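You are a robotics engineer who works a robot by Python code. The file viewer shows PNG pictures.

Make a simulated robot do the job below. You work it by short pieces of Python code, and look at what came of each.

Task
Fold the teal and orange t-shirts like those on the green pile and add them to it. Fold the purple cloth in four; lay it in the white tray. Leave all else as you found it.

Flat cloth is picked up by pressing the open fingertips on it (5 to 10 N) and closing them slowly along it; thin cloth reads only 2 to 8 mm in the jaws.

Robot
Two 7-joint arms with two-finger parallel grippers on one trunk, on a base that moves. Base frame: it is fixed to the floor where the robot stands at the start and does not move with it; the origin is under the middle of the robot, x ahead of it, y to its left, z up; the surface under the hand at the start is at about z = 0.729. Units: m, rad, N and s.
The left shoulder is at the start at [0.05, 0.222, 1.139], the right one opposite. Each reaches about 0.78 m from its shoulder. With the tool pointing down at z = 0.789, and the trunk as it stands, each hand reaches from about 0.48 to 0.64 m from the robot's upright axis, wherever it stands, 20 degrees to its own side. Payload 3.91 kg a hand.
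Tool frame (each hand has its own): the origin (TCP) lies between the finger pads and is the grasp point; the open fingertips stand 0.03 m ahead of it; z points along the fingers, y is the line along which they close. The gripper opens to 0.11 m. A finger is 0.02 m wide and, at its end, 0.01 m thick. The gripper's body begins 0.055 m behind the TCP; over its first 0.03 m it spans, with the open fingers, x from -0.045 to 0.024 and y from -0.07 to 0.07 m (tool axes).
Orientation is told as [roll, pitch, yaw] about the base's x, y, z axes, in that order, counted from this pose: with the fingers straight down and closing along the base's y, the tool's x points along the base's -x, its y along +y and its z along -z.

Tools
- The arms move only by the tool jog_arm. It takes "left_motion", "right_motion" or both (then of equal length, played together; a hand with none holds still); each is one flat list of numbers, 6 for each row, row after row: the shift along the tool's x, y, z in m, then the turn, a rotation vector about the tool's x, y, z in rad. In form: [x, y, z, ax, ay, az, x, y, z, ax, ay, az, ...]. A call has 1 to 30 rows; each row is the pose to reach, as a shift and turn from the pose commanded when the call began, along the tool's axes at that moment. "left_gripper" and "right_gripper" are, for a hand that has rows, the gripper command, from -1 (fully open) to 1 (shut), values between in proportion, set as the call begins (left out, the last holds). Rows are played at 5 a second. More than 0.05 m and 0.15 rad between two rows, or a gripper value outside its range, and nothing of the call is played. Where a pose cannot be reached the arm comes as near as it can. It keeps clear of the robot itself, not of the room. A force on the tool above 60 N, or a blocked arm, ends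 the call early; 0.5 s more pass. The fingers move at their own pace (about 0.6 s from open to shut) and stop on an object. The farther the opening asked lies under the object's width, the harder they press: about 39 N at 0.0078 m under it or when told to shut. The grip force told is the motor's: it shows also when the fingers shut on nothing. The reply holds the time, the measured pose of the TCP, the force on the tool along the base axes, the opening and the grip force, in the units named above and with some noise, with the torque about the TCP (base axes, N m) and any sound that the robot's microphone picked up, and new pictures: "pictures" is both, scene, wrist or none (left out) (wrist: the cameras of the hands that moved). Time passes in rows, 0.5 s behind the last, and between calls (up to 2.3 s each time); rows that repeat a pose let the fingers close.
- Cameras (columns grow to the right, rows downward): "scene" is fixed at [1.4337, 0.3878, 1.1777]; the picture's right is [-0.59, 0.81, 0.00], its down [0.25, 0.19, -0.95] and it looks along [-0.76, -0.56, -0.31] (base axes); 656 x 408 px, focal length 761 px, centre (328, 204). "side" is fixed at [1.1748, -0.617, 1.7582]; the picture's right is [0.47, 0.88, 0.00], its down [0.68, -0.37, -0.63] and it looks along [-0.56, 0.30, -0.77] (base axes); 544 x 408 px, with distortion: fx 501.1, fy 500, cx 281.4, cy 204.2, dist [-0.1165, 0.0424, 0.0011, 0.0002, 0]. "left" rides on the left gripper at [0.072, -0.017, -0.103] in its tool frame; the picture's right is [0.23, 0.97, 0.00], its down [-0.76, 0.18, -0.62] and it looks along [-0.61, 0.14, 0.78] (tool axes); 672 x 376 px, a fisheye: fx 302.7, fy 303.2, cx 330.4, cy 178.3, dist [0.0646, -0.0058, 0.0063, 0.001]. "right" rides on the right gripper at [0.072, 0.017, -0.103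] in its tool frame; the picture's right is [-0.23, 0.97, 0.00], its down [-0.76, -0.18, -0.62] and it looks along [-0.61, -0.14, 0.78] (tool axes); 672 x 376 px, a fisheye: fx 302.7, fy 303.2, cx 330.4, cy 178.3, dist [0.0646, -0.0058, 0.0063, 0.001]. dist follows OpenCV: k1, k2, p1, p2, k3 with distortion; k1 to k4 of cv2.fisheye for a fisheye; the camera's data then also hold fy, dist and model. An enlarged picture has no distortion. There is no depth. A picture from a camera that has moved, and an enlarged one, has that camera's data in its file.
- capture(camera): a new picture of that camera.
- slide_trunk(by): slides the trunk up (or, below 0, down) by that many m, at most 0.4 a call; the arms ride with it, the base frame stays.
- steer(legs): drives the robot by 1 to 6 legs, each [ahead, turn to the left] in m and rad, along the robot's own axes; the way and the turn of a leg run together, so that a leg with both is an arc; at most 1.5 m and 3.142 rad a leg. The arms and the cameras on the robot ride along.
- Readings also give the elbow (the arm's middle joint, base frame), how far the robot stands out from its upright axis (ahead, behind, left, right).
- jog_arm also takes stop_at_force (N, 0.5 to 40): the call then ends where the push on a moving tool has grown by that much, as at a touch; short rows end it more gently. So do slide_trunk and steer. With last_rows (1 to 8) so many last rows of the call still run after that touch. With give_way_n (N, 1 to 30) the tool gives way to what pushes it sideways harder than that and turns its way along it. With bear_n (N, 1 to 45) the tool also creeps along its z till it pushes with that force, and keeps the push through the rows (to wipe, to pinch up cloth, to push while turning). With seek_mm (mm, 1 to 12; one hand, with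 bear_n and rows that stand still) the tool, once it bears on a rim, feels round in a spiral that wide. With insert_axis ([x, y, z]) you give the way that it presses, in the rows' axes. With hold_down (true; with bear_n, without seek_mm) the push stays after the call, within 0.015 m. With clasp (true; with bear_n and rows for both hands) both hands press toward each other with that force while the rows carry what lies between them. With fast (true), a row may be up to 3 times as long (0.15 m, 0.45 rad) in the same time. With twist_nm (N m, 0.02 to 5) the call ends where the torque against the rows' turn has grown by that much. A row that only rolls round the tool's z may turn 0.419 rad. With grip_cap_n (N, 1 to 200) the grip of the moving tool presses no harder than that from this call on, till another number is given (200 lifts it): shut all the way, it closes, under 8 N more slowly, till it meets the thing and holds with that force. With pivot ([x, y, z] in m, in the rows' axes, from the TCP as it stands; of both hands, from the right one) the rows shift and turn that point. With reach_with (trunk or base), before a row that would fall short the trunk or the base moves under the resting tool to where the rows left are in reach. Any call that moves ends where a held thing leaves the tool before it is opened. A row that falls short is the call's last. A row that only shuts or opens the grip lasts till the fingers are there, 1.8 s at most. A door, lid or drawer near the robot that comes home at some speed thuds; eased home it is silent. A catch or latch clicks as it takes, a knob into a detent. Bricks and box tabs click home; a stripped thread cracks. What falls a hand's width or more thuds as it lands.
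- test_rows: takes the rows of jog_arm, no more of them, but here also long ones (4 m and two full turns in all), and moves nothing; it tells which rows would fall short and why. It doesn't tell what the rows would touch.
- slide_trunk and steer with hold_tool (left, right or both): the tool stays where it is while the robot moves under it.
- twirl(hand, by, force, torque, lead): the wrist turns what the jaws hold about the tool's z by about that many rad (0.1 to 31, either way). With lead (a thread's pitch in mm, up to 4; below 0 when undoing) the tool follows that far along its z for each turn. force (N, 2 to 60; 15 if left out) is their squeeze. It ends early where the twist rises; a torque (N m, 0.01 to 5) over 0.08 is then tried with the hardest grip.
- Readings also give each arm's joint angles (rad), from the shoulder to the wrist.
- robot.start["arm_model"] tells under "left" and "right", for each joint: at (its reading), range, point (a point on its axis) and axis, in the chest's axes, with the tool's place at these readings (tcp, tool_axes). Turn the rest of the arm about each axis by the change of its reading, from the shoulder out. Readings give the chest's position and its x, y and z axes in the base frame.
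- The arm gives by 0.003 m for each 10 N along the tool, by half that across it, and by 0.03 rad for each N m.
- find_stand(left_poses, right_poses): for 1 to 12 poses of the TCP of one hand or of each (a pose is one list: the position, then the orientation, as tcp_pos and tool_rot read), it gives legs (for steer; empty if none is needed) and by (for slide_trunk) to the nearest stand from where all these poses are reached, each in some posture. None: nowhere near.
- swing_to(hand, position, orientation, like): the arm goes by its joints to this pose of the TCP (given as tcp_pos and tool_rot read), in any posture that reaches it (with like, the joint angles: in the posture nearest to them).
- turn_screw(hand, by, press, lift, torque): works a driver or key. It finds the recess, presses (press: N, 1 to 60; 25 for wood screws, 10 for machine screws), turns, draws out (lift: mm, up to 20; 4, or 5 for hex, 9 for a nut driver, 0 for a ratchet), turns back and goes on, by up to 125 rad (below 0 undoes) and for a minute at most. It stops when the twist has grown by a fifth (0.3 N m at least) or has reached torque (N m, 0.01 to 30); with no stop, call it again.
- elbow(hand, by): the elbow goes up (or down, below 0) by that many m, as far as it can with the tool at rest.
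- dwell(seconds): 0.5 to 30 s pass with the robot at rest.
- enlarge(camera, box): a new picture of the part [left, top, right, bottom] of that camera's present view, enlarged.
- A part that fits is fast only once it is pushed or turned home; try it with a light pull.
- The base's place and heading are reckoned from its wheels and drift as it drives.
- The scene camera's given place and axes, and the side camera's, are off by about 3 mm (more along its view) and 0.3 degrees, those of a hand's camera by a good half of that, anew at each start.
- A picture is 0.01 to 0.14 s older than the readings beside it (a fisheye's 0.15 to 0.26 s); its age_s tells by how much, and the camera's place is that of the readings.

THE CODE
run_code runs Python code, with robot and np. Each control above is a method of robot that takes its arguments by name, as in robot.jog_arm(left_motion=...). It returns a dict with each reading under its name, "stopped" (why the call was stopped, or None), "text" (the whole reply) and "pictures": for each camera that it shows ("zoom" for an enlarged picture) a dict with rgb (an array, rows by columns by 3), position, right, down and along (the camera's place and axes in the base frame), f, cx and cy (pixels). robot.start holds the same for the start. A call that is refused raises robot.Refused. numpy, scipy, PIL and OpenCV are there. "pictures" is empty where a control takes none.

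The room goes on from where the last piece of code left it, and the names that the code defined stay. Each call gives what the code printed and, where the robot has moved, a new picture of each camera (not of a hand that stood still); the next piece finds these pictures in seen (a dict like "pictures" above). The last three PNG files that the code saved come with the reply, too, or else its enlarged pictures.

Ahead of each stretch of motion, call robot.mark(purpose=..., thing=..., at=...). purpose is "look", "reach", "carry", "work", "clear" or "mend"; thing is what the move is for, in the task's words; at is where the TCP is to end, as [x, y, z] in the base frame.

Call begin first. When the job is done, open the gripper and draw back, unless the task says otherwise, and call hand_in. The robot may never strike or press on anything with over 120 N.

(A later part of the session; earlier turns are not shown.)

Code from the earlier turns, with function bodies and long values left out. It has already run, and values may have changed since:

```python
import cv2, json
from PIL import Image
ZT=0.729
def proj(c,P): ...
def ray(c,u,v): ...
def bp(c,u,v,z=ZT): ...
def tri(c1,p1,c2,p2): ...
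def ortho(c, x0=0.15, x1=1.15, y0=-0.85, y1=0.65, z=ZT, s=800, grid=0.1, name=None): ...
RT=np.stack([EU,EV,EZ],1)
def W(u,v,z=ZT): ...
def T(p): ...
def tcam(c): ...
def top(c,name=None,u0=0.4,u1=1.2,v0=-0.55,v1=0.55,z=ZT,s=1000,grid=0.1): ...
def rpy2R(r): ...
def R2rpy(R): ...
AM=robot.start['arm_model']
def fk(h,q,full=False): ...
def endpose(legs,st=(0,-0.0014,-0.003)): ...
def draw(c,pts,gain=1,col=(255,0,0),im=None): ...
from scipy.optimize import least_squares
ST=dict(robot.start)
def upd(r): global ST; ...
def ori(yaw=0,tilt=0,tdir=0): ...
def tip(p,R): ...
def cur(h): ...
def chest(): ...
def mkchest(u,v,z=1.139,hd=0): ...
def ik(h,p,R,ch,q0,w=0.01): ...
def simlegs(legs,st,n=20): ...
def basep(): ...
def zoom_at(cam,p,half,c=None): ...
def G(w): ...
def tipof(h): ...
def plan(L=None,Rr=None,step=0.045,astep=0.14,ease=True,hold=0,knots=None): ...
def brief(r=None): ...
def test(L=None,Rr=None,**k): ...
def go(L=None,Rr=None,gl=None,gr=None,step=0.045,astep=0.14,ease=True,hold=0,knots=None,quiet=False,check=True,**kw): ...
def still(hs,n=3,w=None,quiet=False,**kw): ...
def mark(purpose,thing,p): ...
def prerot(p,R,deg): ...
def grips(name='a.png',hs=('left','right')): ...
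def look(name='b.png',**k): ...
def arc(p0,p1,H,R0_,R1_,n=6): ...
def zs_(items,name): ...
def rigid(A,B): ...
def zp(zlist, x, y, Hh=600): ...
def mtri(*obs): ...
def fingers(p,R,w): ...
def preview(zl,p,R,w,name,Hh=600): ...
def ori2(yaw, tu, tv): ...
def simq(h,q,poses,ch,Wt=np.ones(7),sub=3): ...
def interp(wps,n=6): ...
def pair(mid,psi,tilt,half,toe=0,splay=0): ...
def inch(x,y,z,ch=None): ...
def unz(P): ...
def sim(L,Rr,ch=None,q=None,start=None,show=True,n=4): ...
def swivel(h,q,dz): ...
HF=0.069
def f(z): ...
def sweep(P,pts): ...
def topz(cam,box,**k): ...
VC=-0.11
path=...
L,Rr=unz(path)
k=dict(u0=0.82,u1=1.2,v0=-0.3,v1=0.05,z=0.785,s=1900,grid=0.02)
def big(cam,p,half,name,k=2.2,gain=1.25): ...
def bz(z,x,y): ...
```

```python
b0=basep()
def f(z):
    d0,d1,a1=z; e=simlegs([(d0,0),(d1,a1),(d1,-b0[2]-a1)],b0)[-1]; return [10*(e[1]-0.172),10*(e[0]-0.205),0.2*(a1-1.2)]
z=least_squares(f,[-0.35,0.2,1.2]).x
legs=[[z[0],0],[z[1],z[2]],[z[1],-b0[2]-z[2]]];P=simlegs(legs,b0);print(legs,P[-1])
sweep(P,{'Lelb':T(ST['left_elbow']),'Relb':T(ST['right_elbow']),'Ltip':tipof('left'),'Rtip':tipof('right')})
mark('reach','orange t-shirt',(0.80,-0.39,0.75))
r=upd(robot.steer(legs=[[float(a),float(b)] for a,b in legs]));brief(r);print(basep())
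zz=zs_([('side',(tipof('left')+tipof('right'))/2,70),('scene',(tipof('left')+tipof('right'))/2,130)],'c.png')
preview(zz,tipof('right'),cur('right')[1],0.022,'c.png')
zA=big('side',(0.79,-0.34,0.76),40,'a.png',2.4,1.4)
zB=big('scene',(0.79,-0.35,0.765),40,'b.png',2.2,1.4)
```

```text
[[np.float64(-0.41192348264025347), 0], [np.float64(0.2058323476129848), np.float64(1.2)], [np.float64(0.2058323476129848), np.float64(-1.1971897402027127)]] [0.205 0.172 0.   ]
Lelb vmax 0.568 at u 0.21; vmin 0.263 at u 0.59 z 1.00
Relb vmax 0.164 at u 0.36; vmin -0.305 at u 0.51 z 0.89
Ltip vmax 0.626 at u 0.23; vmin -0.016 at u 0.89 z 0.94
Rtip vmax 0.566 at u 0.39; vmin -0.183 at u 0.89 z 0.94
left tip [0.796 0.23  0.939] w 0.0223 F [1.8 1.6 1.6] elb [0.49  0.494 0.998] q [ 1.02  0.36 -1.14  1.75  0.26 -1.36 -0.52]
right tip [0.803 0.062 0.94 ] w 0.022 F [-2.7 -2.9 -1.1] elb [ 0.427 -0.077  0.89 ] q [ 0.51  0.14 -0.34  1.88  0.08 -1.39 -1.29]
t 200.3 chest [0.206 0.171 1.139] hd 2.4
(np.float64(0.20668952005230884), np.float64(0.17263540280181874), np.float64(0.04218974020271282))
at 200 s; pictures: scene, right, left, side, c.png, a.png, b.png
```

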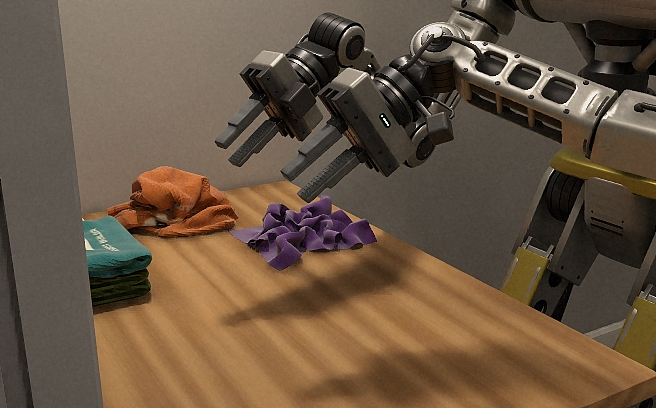

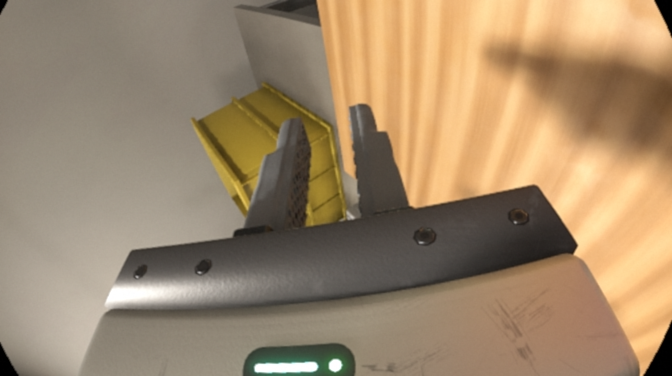

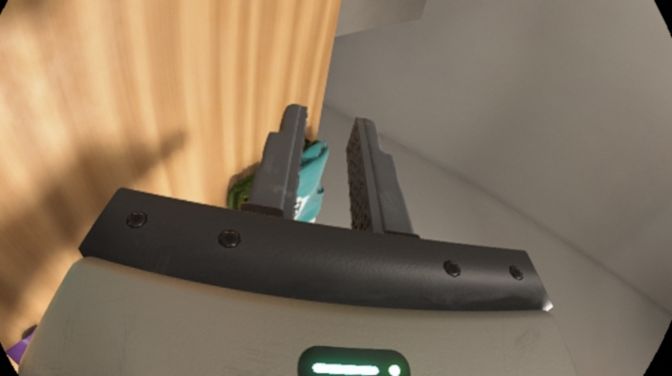

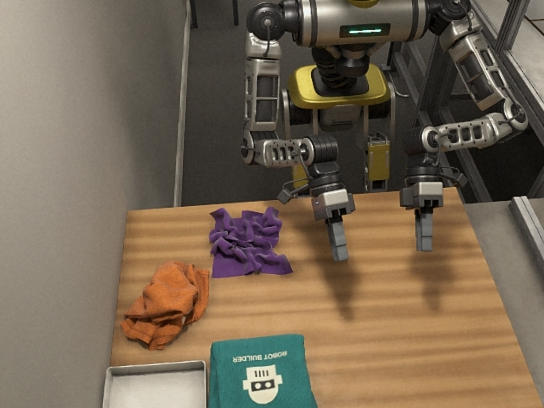

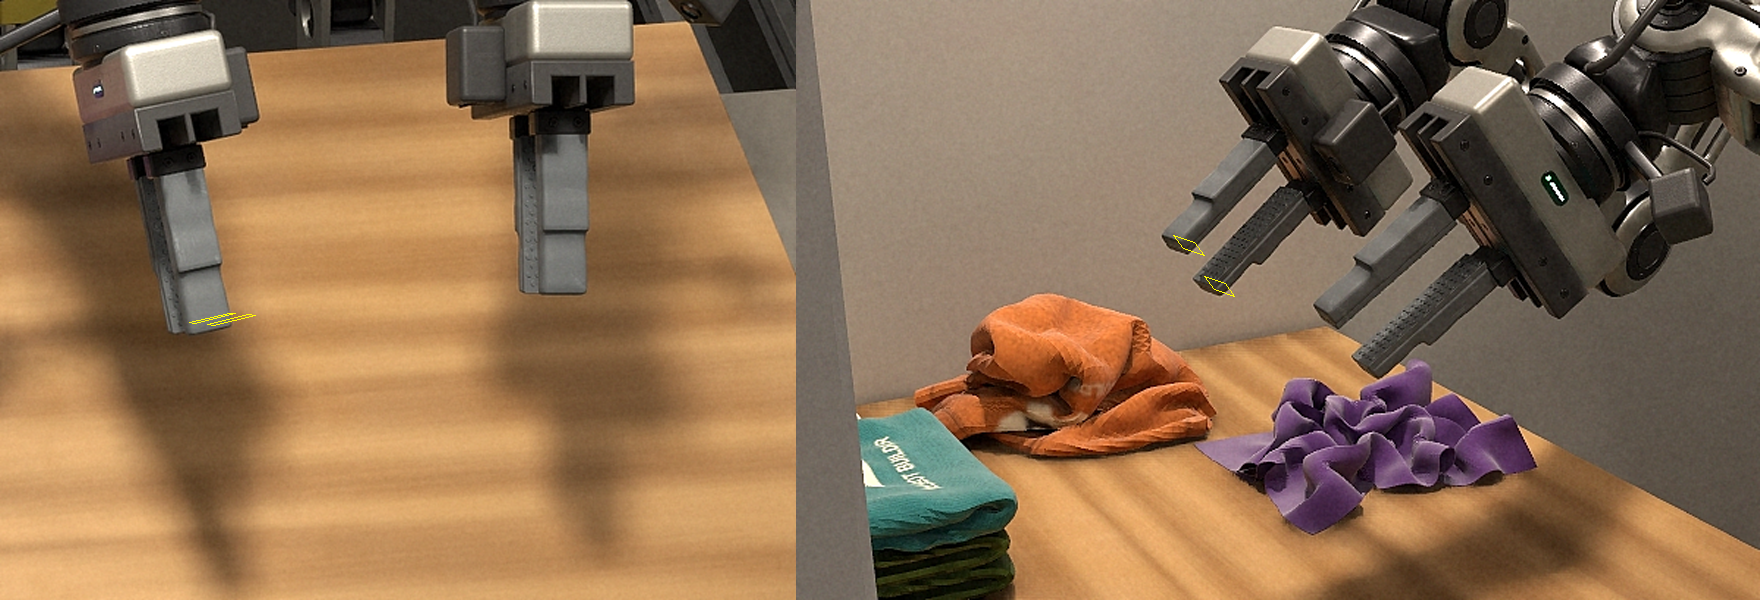

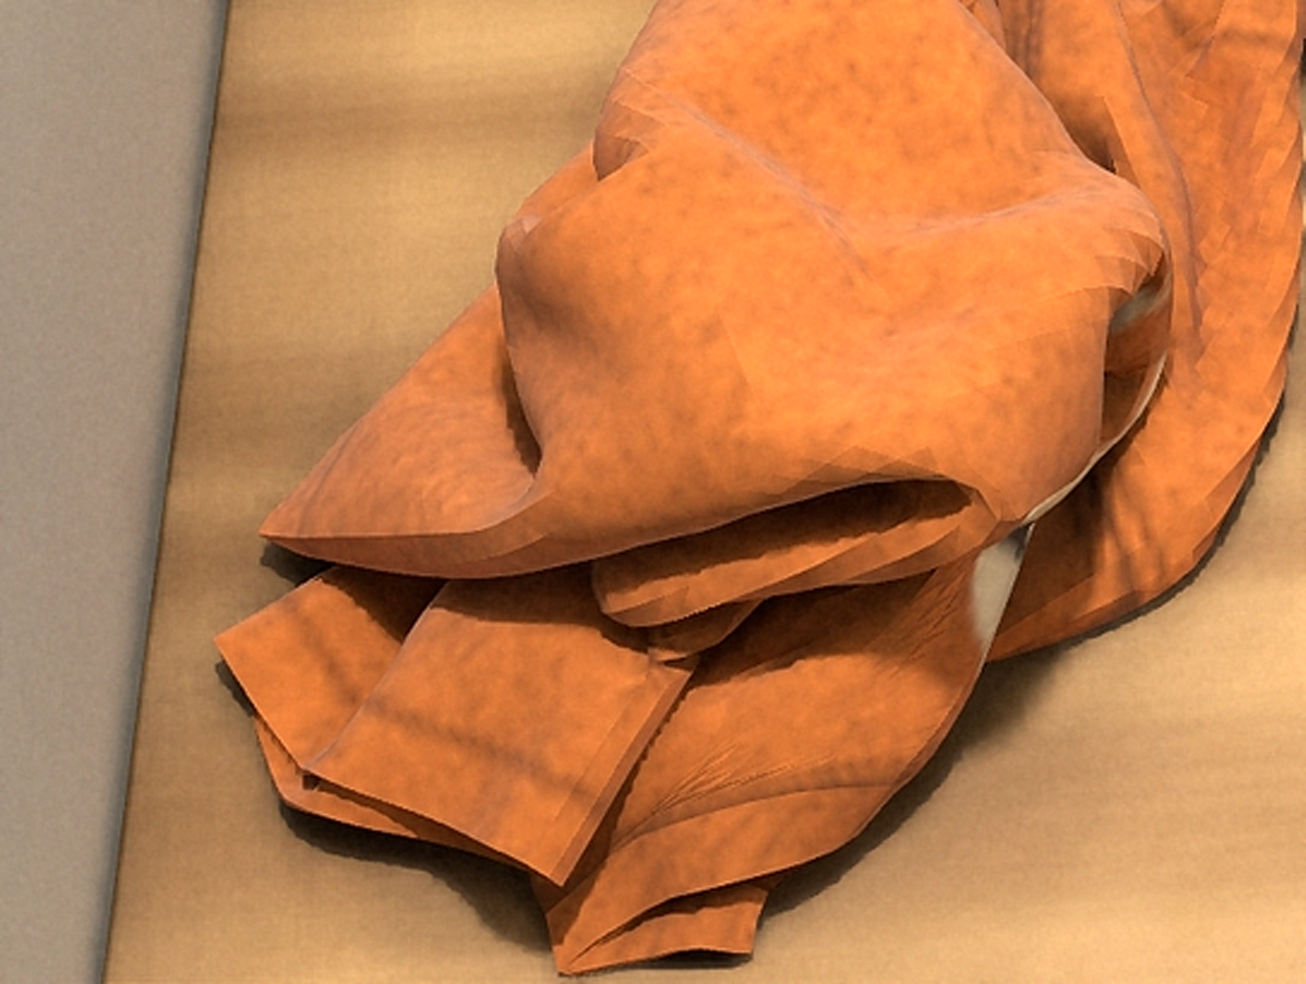

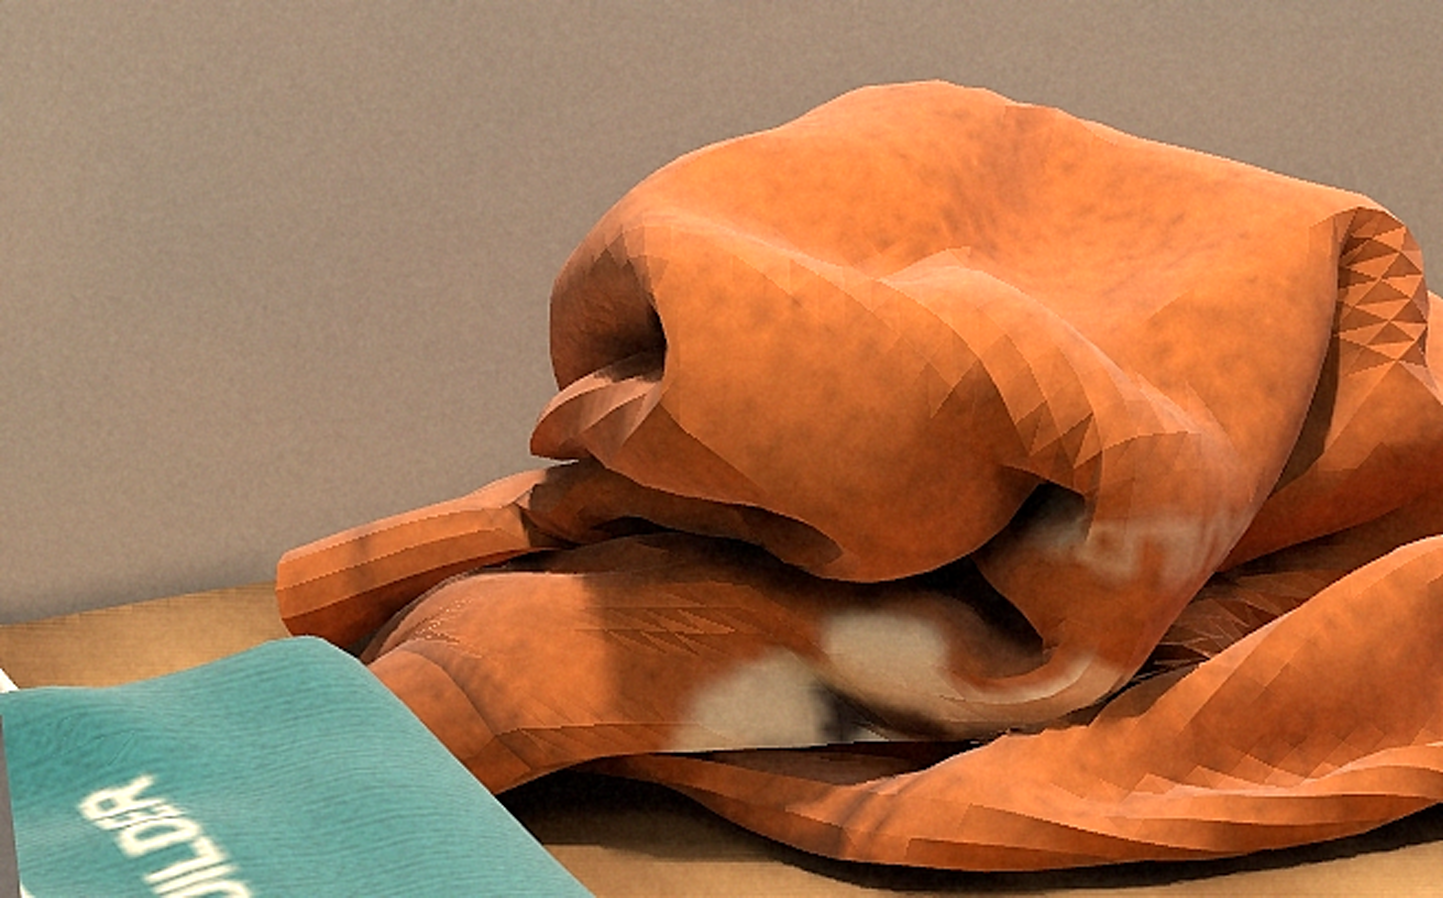

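```python
c=look('b.png')
zA=big('side',(0.76,-0.33,0.76),55,'a.png',k=2.0)
zB=big('scene',(0.76,-0.33,0.76),75,'c.png',k=1.6)
brief()
```

```text
left tip [0.796 0.23  0.939] w 0.0223 F [1.8 1.6 1.6] elb [0.49  0.494 0.998] q [ 1.02  0.36 -1.14  1.75  0.26 -1.36 -0.52]
right tip [0.803 0.062 0.94 ] w 0.022 F [-2.7 -2.9 -1.1] elb [ 0.427 -0.077  0.89 ] q [ 0.51  0.14 -0.34  1.88  0.08 -1.39 -1.29]
t 200.3 chest [0.206 0.171 1.139] hd 2.4
at 200 s; pictures: b.png, a.png, c.png
```

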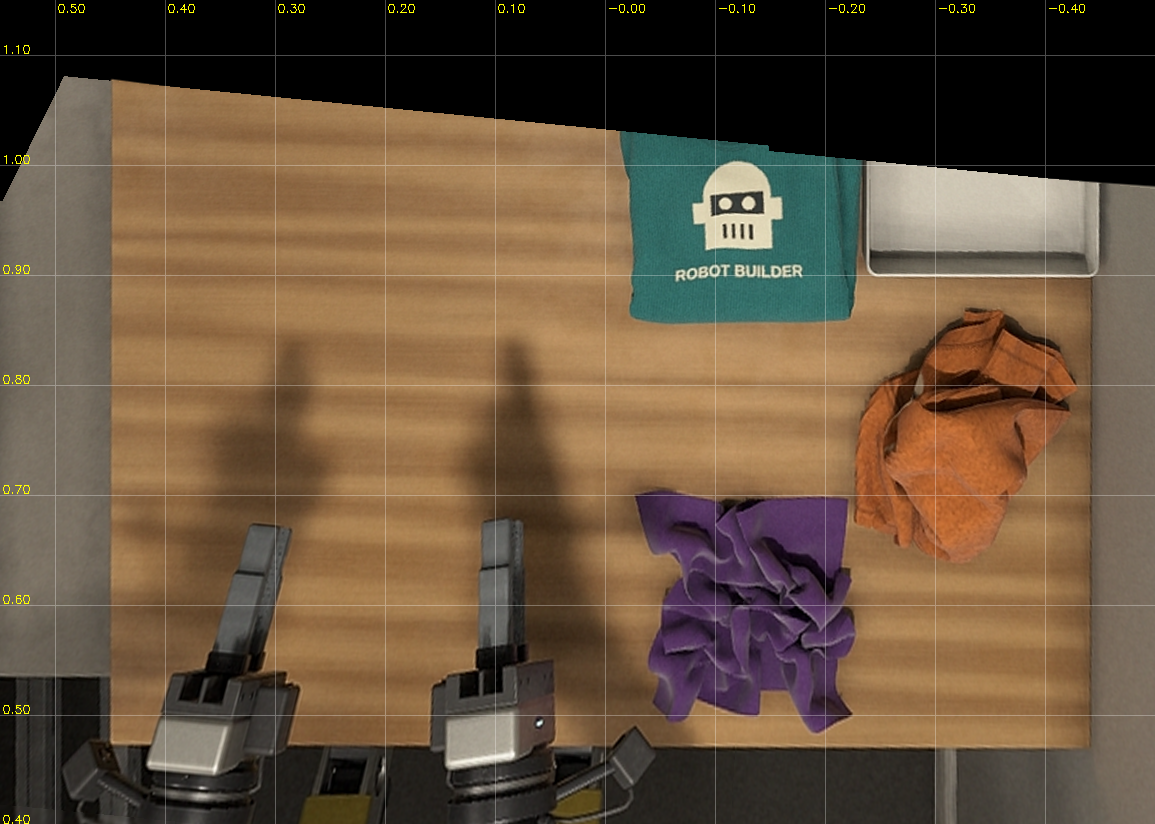

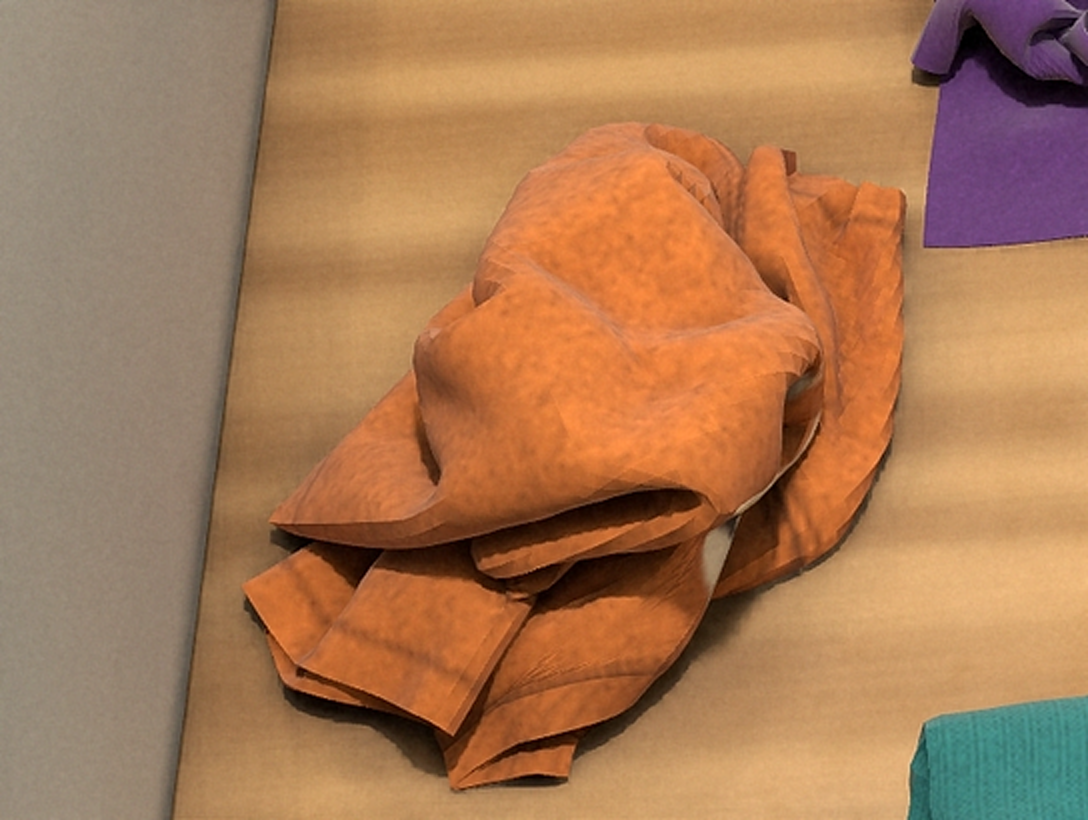

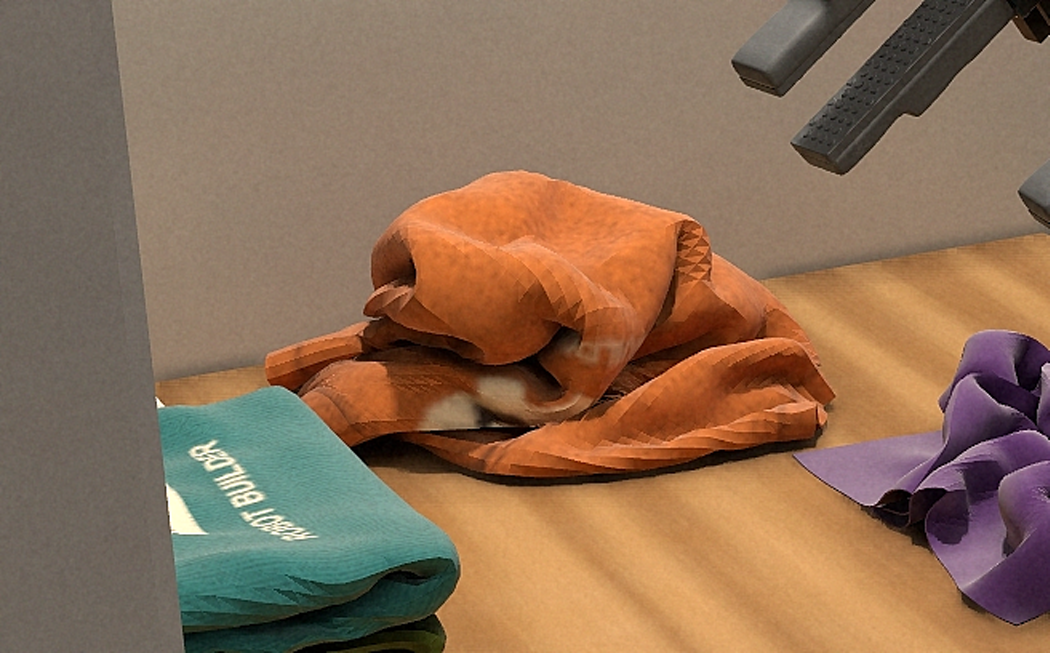

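```python
for z in (0.735,0.75,0.765,0.78):
    print(z, T(bp(*bz(zA,272,523)[:1],*bz(zA,272,523)[1],z)).round(4))
print(AM['right']['range'])
# gripper envelope points (tool frame, from TCP)
def envp(h):
    s=1 if h=='right' else -1
    P=[(x,y,z) for x in (-0.045,0.024) for y in (-0.07,0.07) for z in (-0.055,-0.085,-0.13)]
    P+=[(x,s*0.017+y,z) for x in (0.05,0.105) for y in (-0.025,0.025) for z in (-0.085,-0.135)]
    return np.array(P)
def env(h,p,R): return tip(p,R)+envp(h)@R.T
for yaw,tl,td in [(110,32,-65),(100,30,-70),(110,28,-70),(90,30,-70),(115,35,-60)]:
    R=ori(yaw,tl,td); p=(0.778,-0.392,0.745)
    E=env('right',p,R); print(yaw,tl,td,'vmin %.3f zmin %.3f'%(E[:,1].min(),E[:,2].min()),E[E[:,2].argmin()].round(3))
    sim(None,[((0.80,-0.15,0.94),ori(100,45,-30)),((0.775,-0.37,0.87),R),(p,R)])
```

```text
0.735 [ 0.778 -0.421  0.735]
0.75 [ 0.786 -0.417  0.75 ]
0.765 [ 0.794 -0.412  0.765]
0.78 [ 0.802 -0.408  0.78 ]
[[-1.15192, 2.96706], [-0.40143, 2.56563], [-2.56563, 2.56563], [0.03491, 2.51327], [-2.86234, 2.86234], [-2.00713, 2.00713], [-3.00197, 3.00197]]
110 32 -65 vmin -0.436 zmin 0.790 [ 0.681 -0.34   0.79 ]
right elbow v -0.234..-0.101 zmin 0.899 err 0.0000 0.000 end q [ 0.75  0.62 -0.3   0.74  0.19 -1.16 -2.03] elb [ 0.454 -0.209  0.972]
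100 30 -70 vmin -0.437 zmin 0.790 [ 0.689 -0.327  0.79 ]
right elbow v -0.223..-0.101 zmin 0.899 err 0.0000 0.000 end q [ 0.83  0.58 -0.28  0.62  0.14 -1.18 -1.91] elb [ 0.47  -0.199  0.983]
110 28 -70 vmin -0.443 zmin 0.799 [ 0.817 -0.293  0.799]
right elbow v -0.228..-0.101 zmin 0.899 err 0.0000 0.000 end q [ 0.86  0.59 -0.32  0.57  0.21 -1.17 -2.1 ] elb [ 0.475 -0.201  0.991]
90 30 -70 vmin -0.432 zmin 0.785 [ 0.696 -0.315  0.785]
right elbow v -0.218..-0.101 zmin 0.899 err 0.0000 0.000 end q [ 0.82  0.57 -0.23  0.62  0.1  -1.18 -1.75] elb [ 0.471 -0.196  0.981]
115 35 -60 vmin -0.432 zmin 0.785 [ 0.676 -0.347  0.785]
right elbow v -0.242..-0.101 zmin 0.899 err 0.0000 0.000 end q [ 0.67  0.65 -0.3   0.85  0.19 -1.12 -2.05] elb [ 0.436 -0.218  0.962]
at 200 s; pictures: none, as the robot has not moved
```

```python
Rg=ori(108,33,-65)
mark('reach','orange t-shirt',(0.778,-0.39,0.745))
r=go(None,[((0.80,-0.15,0.935),ori(100,45,-30)),((0.772,-0.365,0.85),Rg)],gr=0.05)
zA=big('side',(0.78,-0.37,0.76),45,'a.png',k=1.6)
zR=big('right',(0.785,-0.40,0.755),110,'c.png',k=2.2)
```

```text
left tip [0.796 0.23  0.939] w 0.0223 F [1.3 1.8 1.2] elb [0.49  0.494 0.997] q [ 1.02  0.36 -1.14  1.75  0.26 -1.36 -0.52]
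right tip [ 0.772 -0.365  0.851] w 0.0499 F [-1.5 -0.6 -1.2] elb [ 0.439 -0.233  0.98 ] q [ 0.72  0.72 -0.27  1.16  0.23 -1.53 -1.98]
t 203.1 chest [0.206 0.171 1.139] hd 2.4
  >> ["right joints allow a turn about the tool's z of: [5.76, -1.222]"]
at 203 s; pictures: scene, right, side, a.png, c.png
```

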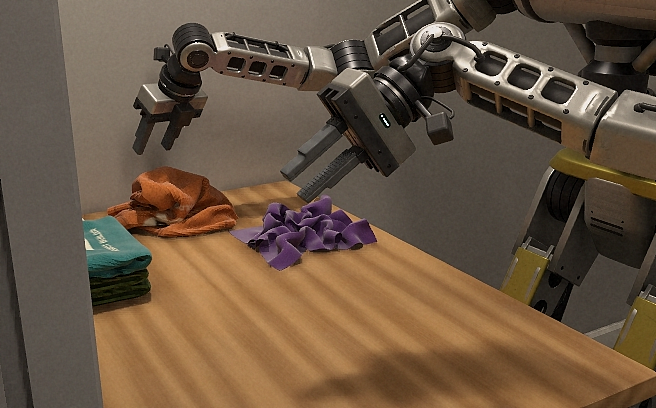

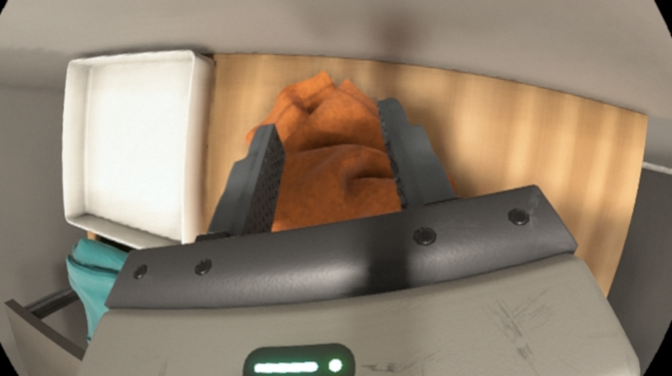

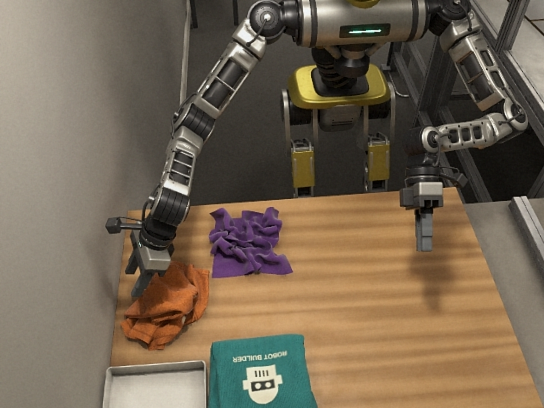

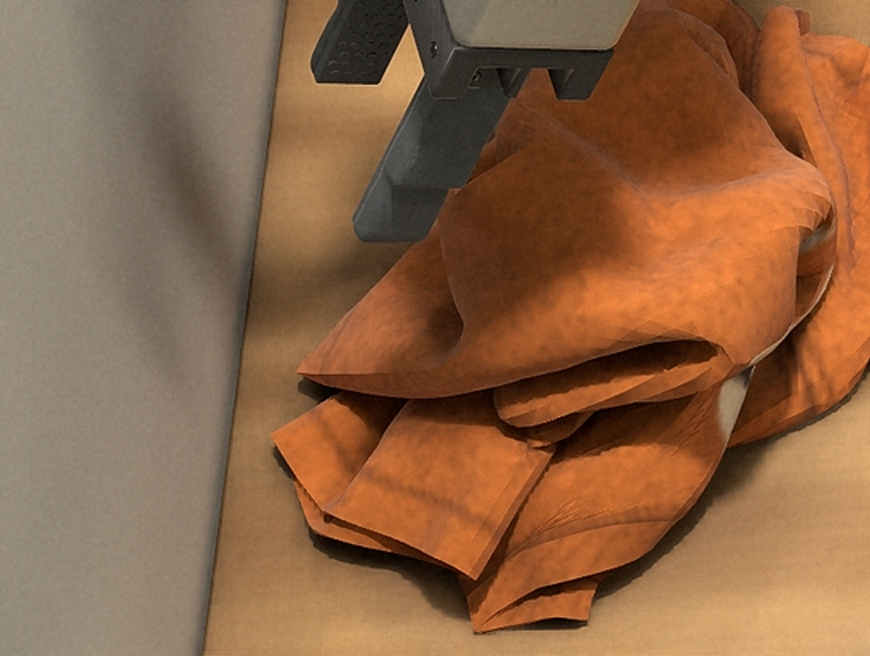

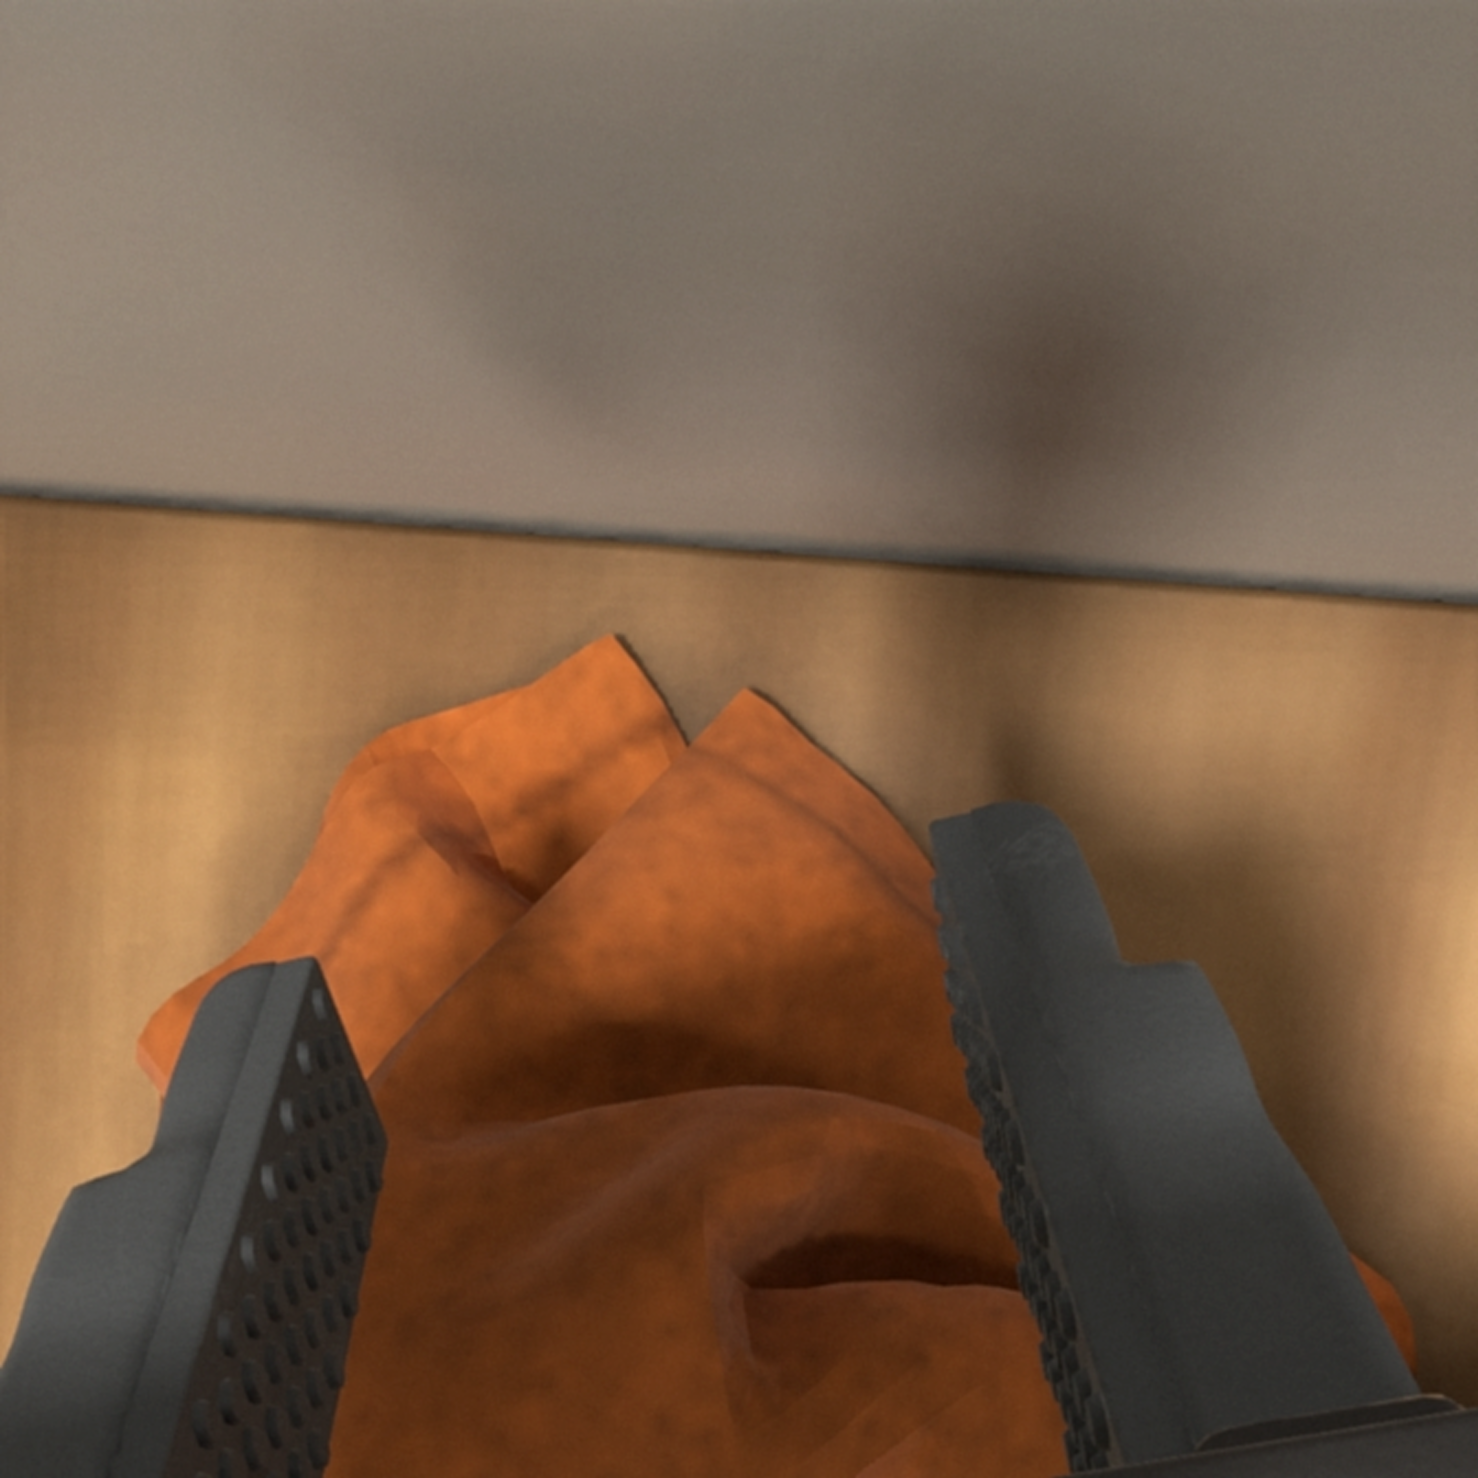

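```python
print('hem corner',mtri(bz(zA,298,374),bz(zR,746,687)))
print('cuff corner',mtri(bz(zA,272,435),bz(zR,612,633)))
print('table edge', T(bp(*bz(zR,746,552)[:1],bz(zR,746,552)[1][0],bz(zR,746,552)[1][1],ZT)), T(bp(zA,*bz(zA,243,340)[1],ZT)))
print('cuff mid',mtri(bz(zA,325,512),bz(zR,375,750)))
print('cuff end',mtri(bz(zA,477,580),bz(zR,140,1045)))
# tray corner
c=seen['right']
print('finger tips',mtri(bz(zA,358,236),bz(zR,275,962)))
print(fingers(tipof('right'),cur('right')[1],0.05).round(3))
```

```text
hem corner (array([ 0.785, -0.414,  0.748]), [0.0038, 0.0038])
cuff corner (array([ 0.805, -0.419,  0.748]), [0.0041, 0.0041])
table edge [ 0.79  -0.433  0.729] [ 0.761 -0.442  0.729]
cuff mid (array([ 0.836, -0.399,  0.755]), [0.004, 0.004])
cuff end (array([ 0.864, -0.351,  0.761]), [0.0027, 0.0027])
finger tips (array([ 0.803, -0.367,  0.862]), [0.004, 0.004])
[[[ 0.793 -0.349  0.847]
  [ 0.798 -0.365  0.858]
  [ 0.807 -0.362  0.858]
  [ 0.802 -0.346  0.848]]

 [[ 0.746 -0.366  0.844]
  [ 0.751 -0.382  0.854]
  [ 0.741 -0.385  0.854]
  [ 0.736 -0.369  0.843]]]
at 203 s; pictures: none, as the robot has not moved
```

```python
im=top(zR,None,u0=0.70,u1=0.88,v0=-0.45,v1=-0.30,z=0.748,s=5000,grid=0.02)
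p=(0.779,-0.396,0.7385)
im=im.copy()
for F in fingers(p,Rg,0.045):
    pts=np.array([[(-0.30-f[1])*5000,(0.88-f[0])*5000] for f in F]).astype(np.int32)
    cv2.polylines(im,[pts],True,(255,255,0),1)
Image.fromarray(im).save('a.png')
print(fingers(p,Rg,0.045).round(3)); E=env('right',p,Rg); print(E[:,1].min())
```

```text
[[[ 0.798 -0.381  0.735]
  [ 0.803 -0.397  0.745]
  [ 0.812 -0.393  0.746]
  [ 0.807 -0.377  0.735]]

 [[ 0.755 -0.395  0.732]
  [ 0.76  -0.411  0.742]
  [ 0.751 -0.415  0.742]
  [ 0.746 -0.399  0.731]]]
-0.43758478035297943
at 203 s; pictures: a.png
```

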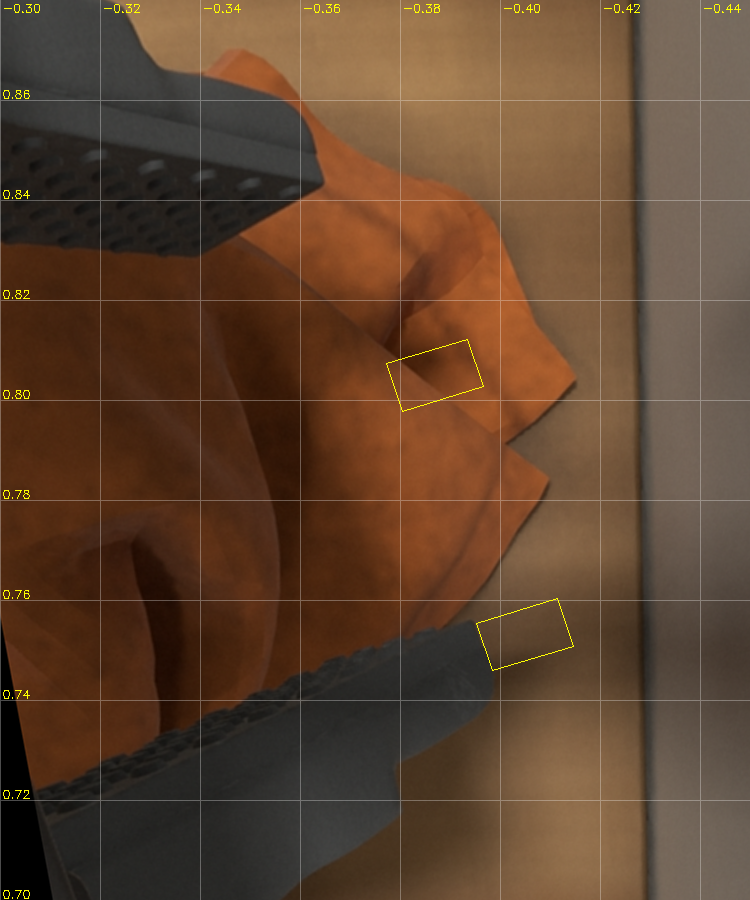

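```python
def shifted(c,d): return {**c,'position':np.array(c['position'])+W(d[0],d[1],0)}
zA2=shifted(zA,(0.0,0.0085))
def match(zs,curve,zr,px):
    cur_=np.array(curve,float); t=np.linspace(0,len(cur_)-1,200); pts=np.c_[np.interp(t,range(len(cur_)),cur_[:,0]),np.interp(t,range(len(cur_)),cur_[:,1])]
    res=[mtri(bz(zs,*q),bz(zr,*px)) for q in pts]; i=int(np.argmin([r[1][0] for r in res])); return res[i],pts[i].round()
print(mtri(bz(zA2,298,374),bz(zR,746,687)),mtri(bz(zA2,272,435),bz(zR,612,633)))
seam=[(298,374),(340,388),(380,395),(420,398),(460,395),(500,388),(560,370)]
for px in [(690,745),(620,815),(535,905),(450,995)]: print('seam',match(zA2,seam,zR,px))
hem=[(298,374),(340,322),(400,264),(438,232)]
for px in [(800,735),(880,795),(930,850)]: print('hem',match(zA2,hem,zR,px))
cuff=[(272,435),(305,414),(338,393)]
for px in [(650,685),(685,740)]: print('cuff',match(zA2,cuff,zR,px))
z1=robot.enlarge(camera='side',box=[85,190,185,290])['pictures']['zoom']
E=env('right',tipof('right'),cur('right')[1])
im=cv2.resize(z1['rgb'],None,fx=2,fy=2,interpolation=cv2.INTER_CUBIC).copy()
for q in proj(z1,(E+[0,-0.009,0])@RT.T): cv2.circle(im,(int(q[0]*2),int(q[1]*2)),3,(255,0,0),-1)
Image.fromarray(im).save('a.png')
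```

```text
(array([ 0.784, -0.41 ,  0.747]), [0.0003, 0.0003]) (array([ 0.804, -0.415,  0.747]), [0.0, 0.0])
seam ((array([ 0.79 , -0.401,  0.752]), [0.0, 0.0]), array([321., 382.]))
seam ((array([ 0.797, -0.389,  0.758]), [0.0, 0.0]), array([351., 390.]))
seam ((array([ 0.805, -0.375,  0.768]), [0.0, 0.0]), array([387., 396.]))
seam ((array([ 0.812, -0.362,  0.778]), [0.0, 0.0]), array([422., 398.]))
hem ((array([ 0.776, -0.405,  0.746]), [0.0, 0.0]), array([318., 350.]))
hem ((array([ 0.764, -0.398,  0.743]), [0.0, 0.0]), array([344., 318.]))
hem ((array([ 0.756, -0.392,  0.742]), [0.0001, 0.0001]), array([368., 295.]))
cuff ((array([ 0.799, -0.409,  0.744]), [0.0, 0.0]), array([296., 420.]))
cuff ((array([ 0.793, -0.403,  0.742]), [0.0, 0.0]), array([321., 404.]))
at 203 s; pictures: a.png
```

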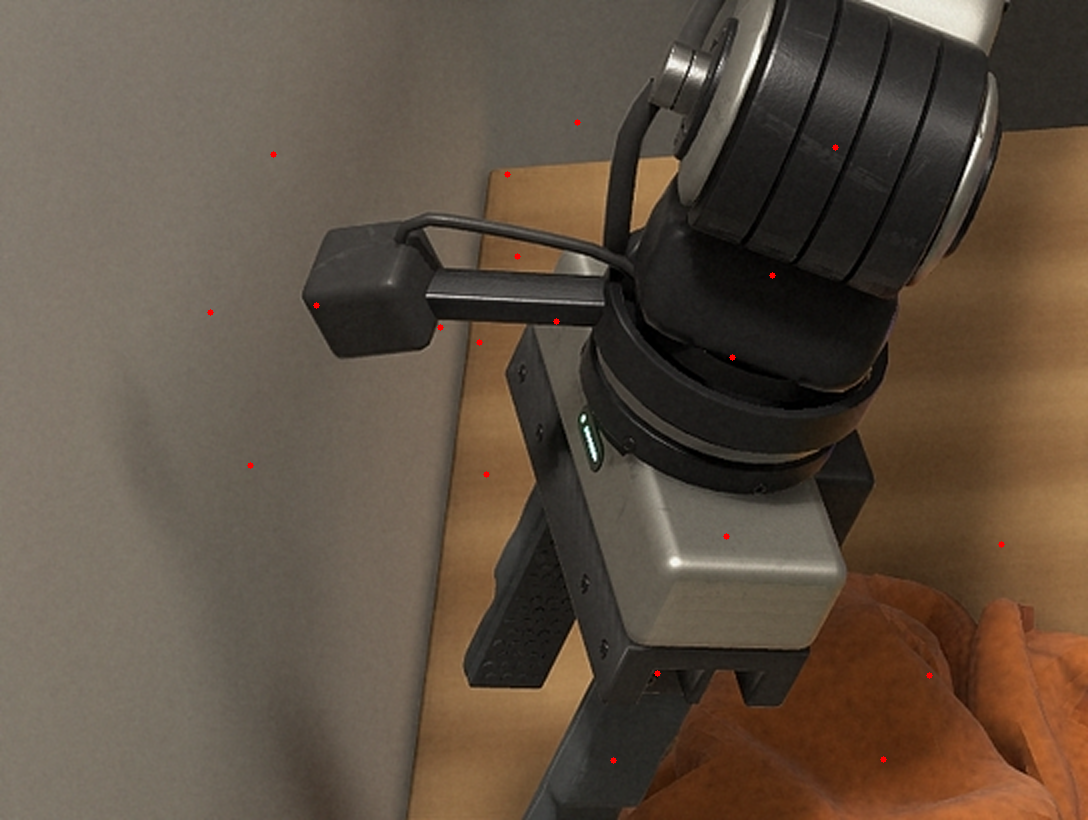

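```python
Rg=ori(98,35,-55); p=(0.776,-0.394,0.747)
print(fingers(p,Rg,0.05).round(3)); E=env('right',p,Rg); print(E[:,1].min())
mark('reach','orange t-shirt',p)
r=go(None,[((0.776,-0.392,0.80),Rg),(p,Rg)],step=0.03)
zA=big('side',(0.78,-0.37,0.76),40,'a.png',k=1.6)
grips('c.png',hs=('right',))
```

```text
[[[ 0.799 -0.38   0.748]
  [ 0.8   -0.397  0.759]
  [ 0.809 -0.395  0.761]
  [ 0.809 -0.378  0.751]]

 [[ 0.752 -0.391  0.735]
  [ 0.753 -0.408  0.746]
  [ 0.743 -0.41   0.743]
  [ 0.743 -0.393  0.733]]]
-0.4387562800545816
left tip [0.796 0.23  0.939] w 0.0223 F [1.3 1.9 1.4] elb [0.49  0.494 0.997] q [ 1.02  0.36 -1.14  1.75  0.26 -1.36 -0.52]
right tip [ 0.776 -0.394  0.746] w 0.0502 F [-1.3 -0.6 -0.7] elb [ 0.425 -0.22   0.954] q [ 0.61  0.65 -0.21  0.91  0.19 -1.11 -1.79]
t 204.4 chest [0.206 0.171 1.139] hd 2.4
  >> ["right joints allow a turn about the tool's z of: [5.585, -1.396]"]
at 205 s; pictures: scene, right, side, a.png, c.png
```

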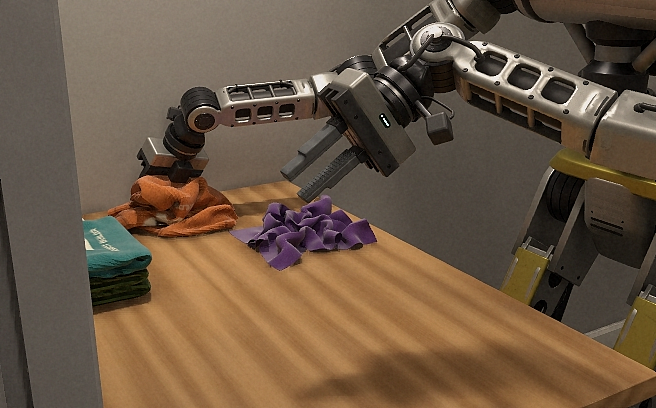

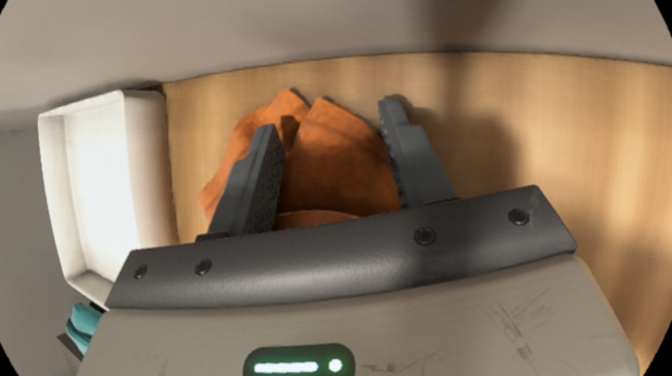

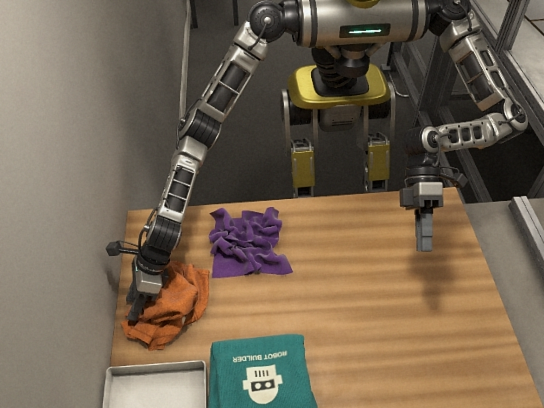

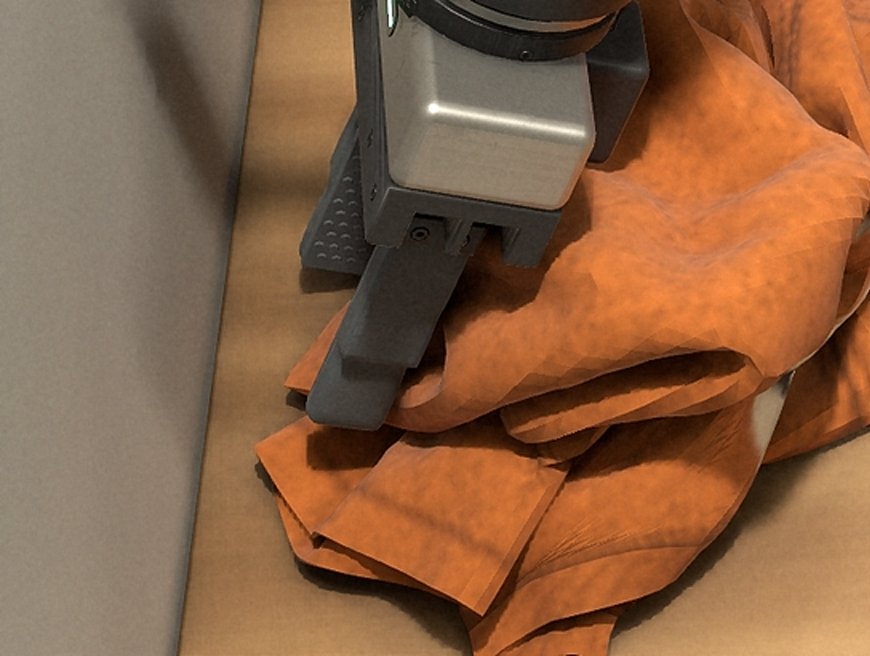

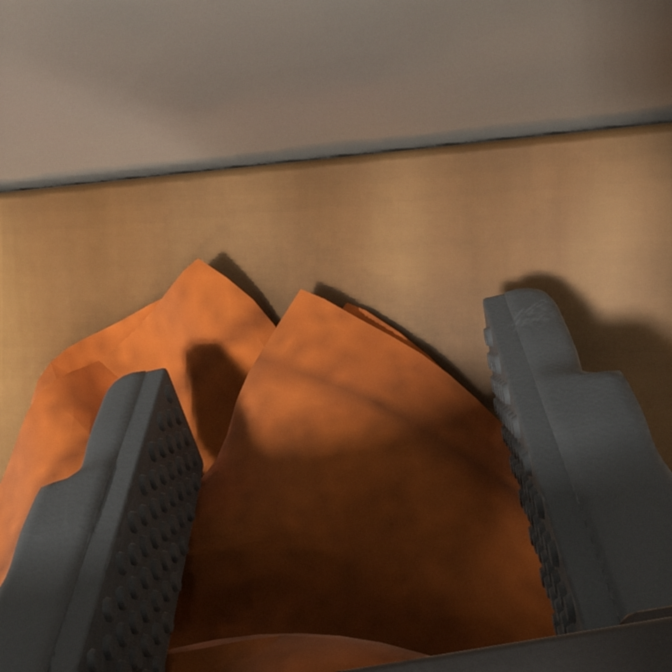

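```python
p=tipof('right')+[0.001,0,-0.0015]
r=go(None,[(p,None)],gr=0,hold=4,ease=False,grip_cap_n=35)
zA=big('side',(0.78,-0.37,0.76),40,'a.png',k=1.6)
grips('c.png',hs=('right',))
```

```text
left tip [0.796 0.23  0.939] w 0.0223 F [1.3 1.9 1.2] elb [0.49  0.494 0.997] q [ 1.02  0.36 -1.14  1.75  0.26 -1.36 -0.52]
right tip [ 0.777 -0.394  0.745] w 0.0056 F [-1.  -0.9  0. ] elb [ 0.427 -0.219  0.954] q [ 0.61  0.65 -0.21  0.9   0.19 -1.1  -1.79]
t 206.1 chest [0.206 0.171 1.139] hd 2.4
  >> ["right joints allow a turn about the tool's z of: [5.585, -1.396]"]
at 206 s; pictures: scene, right, side, a.png, c.png
```

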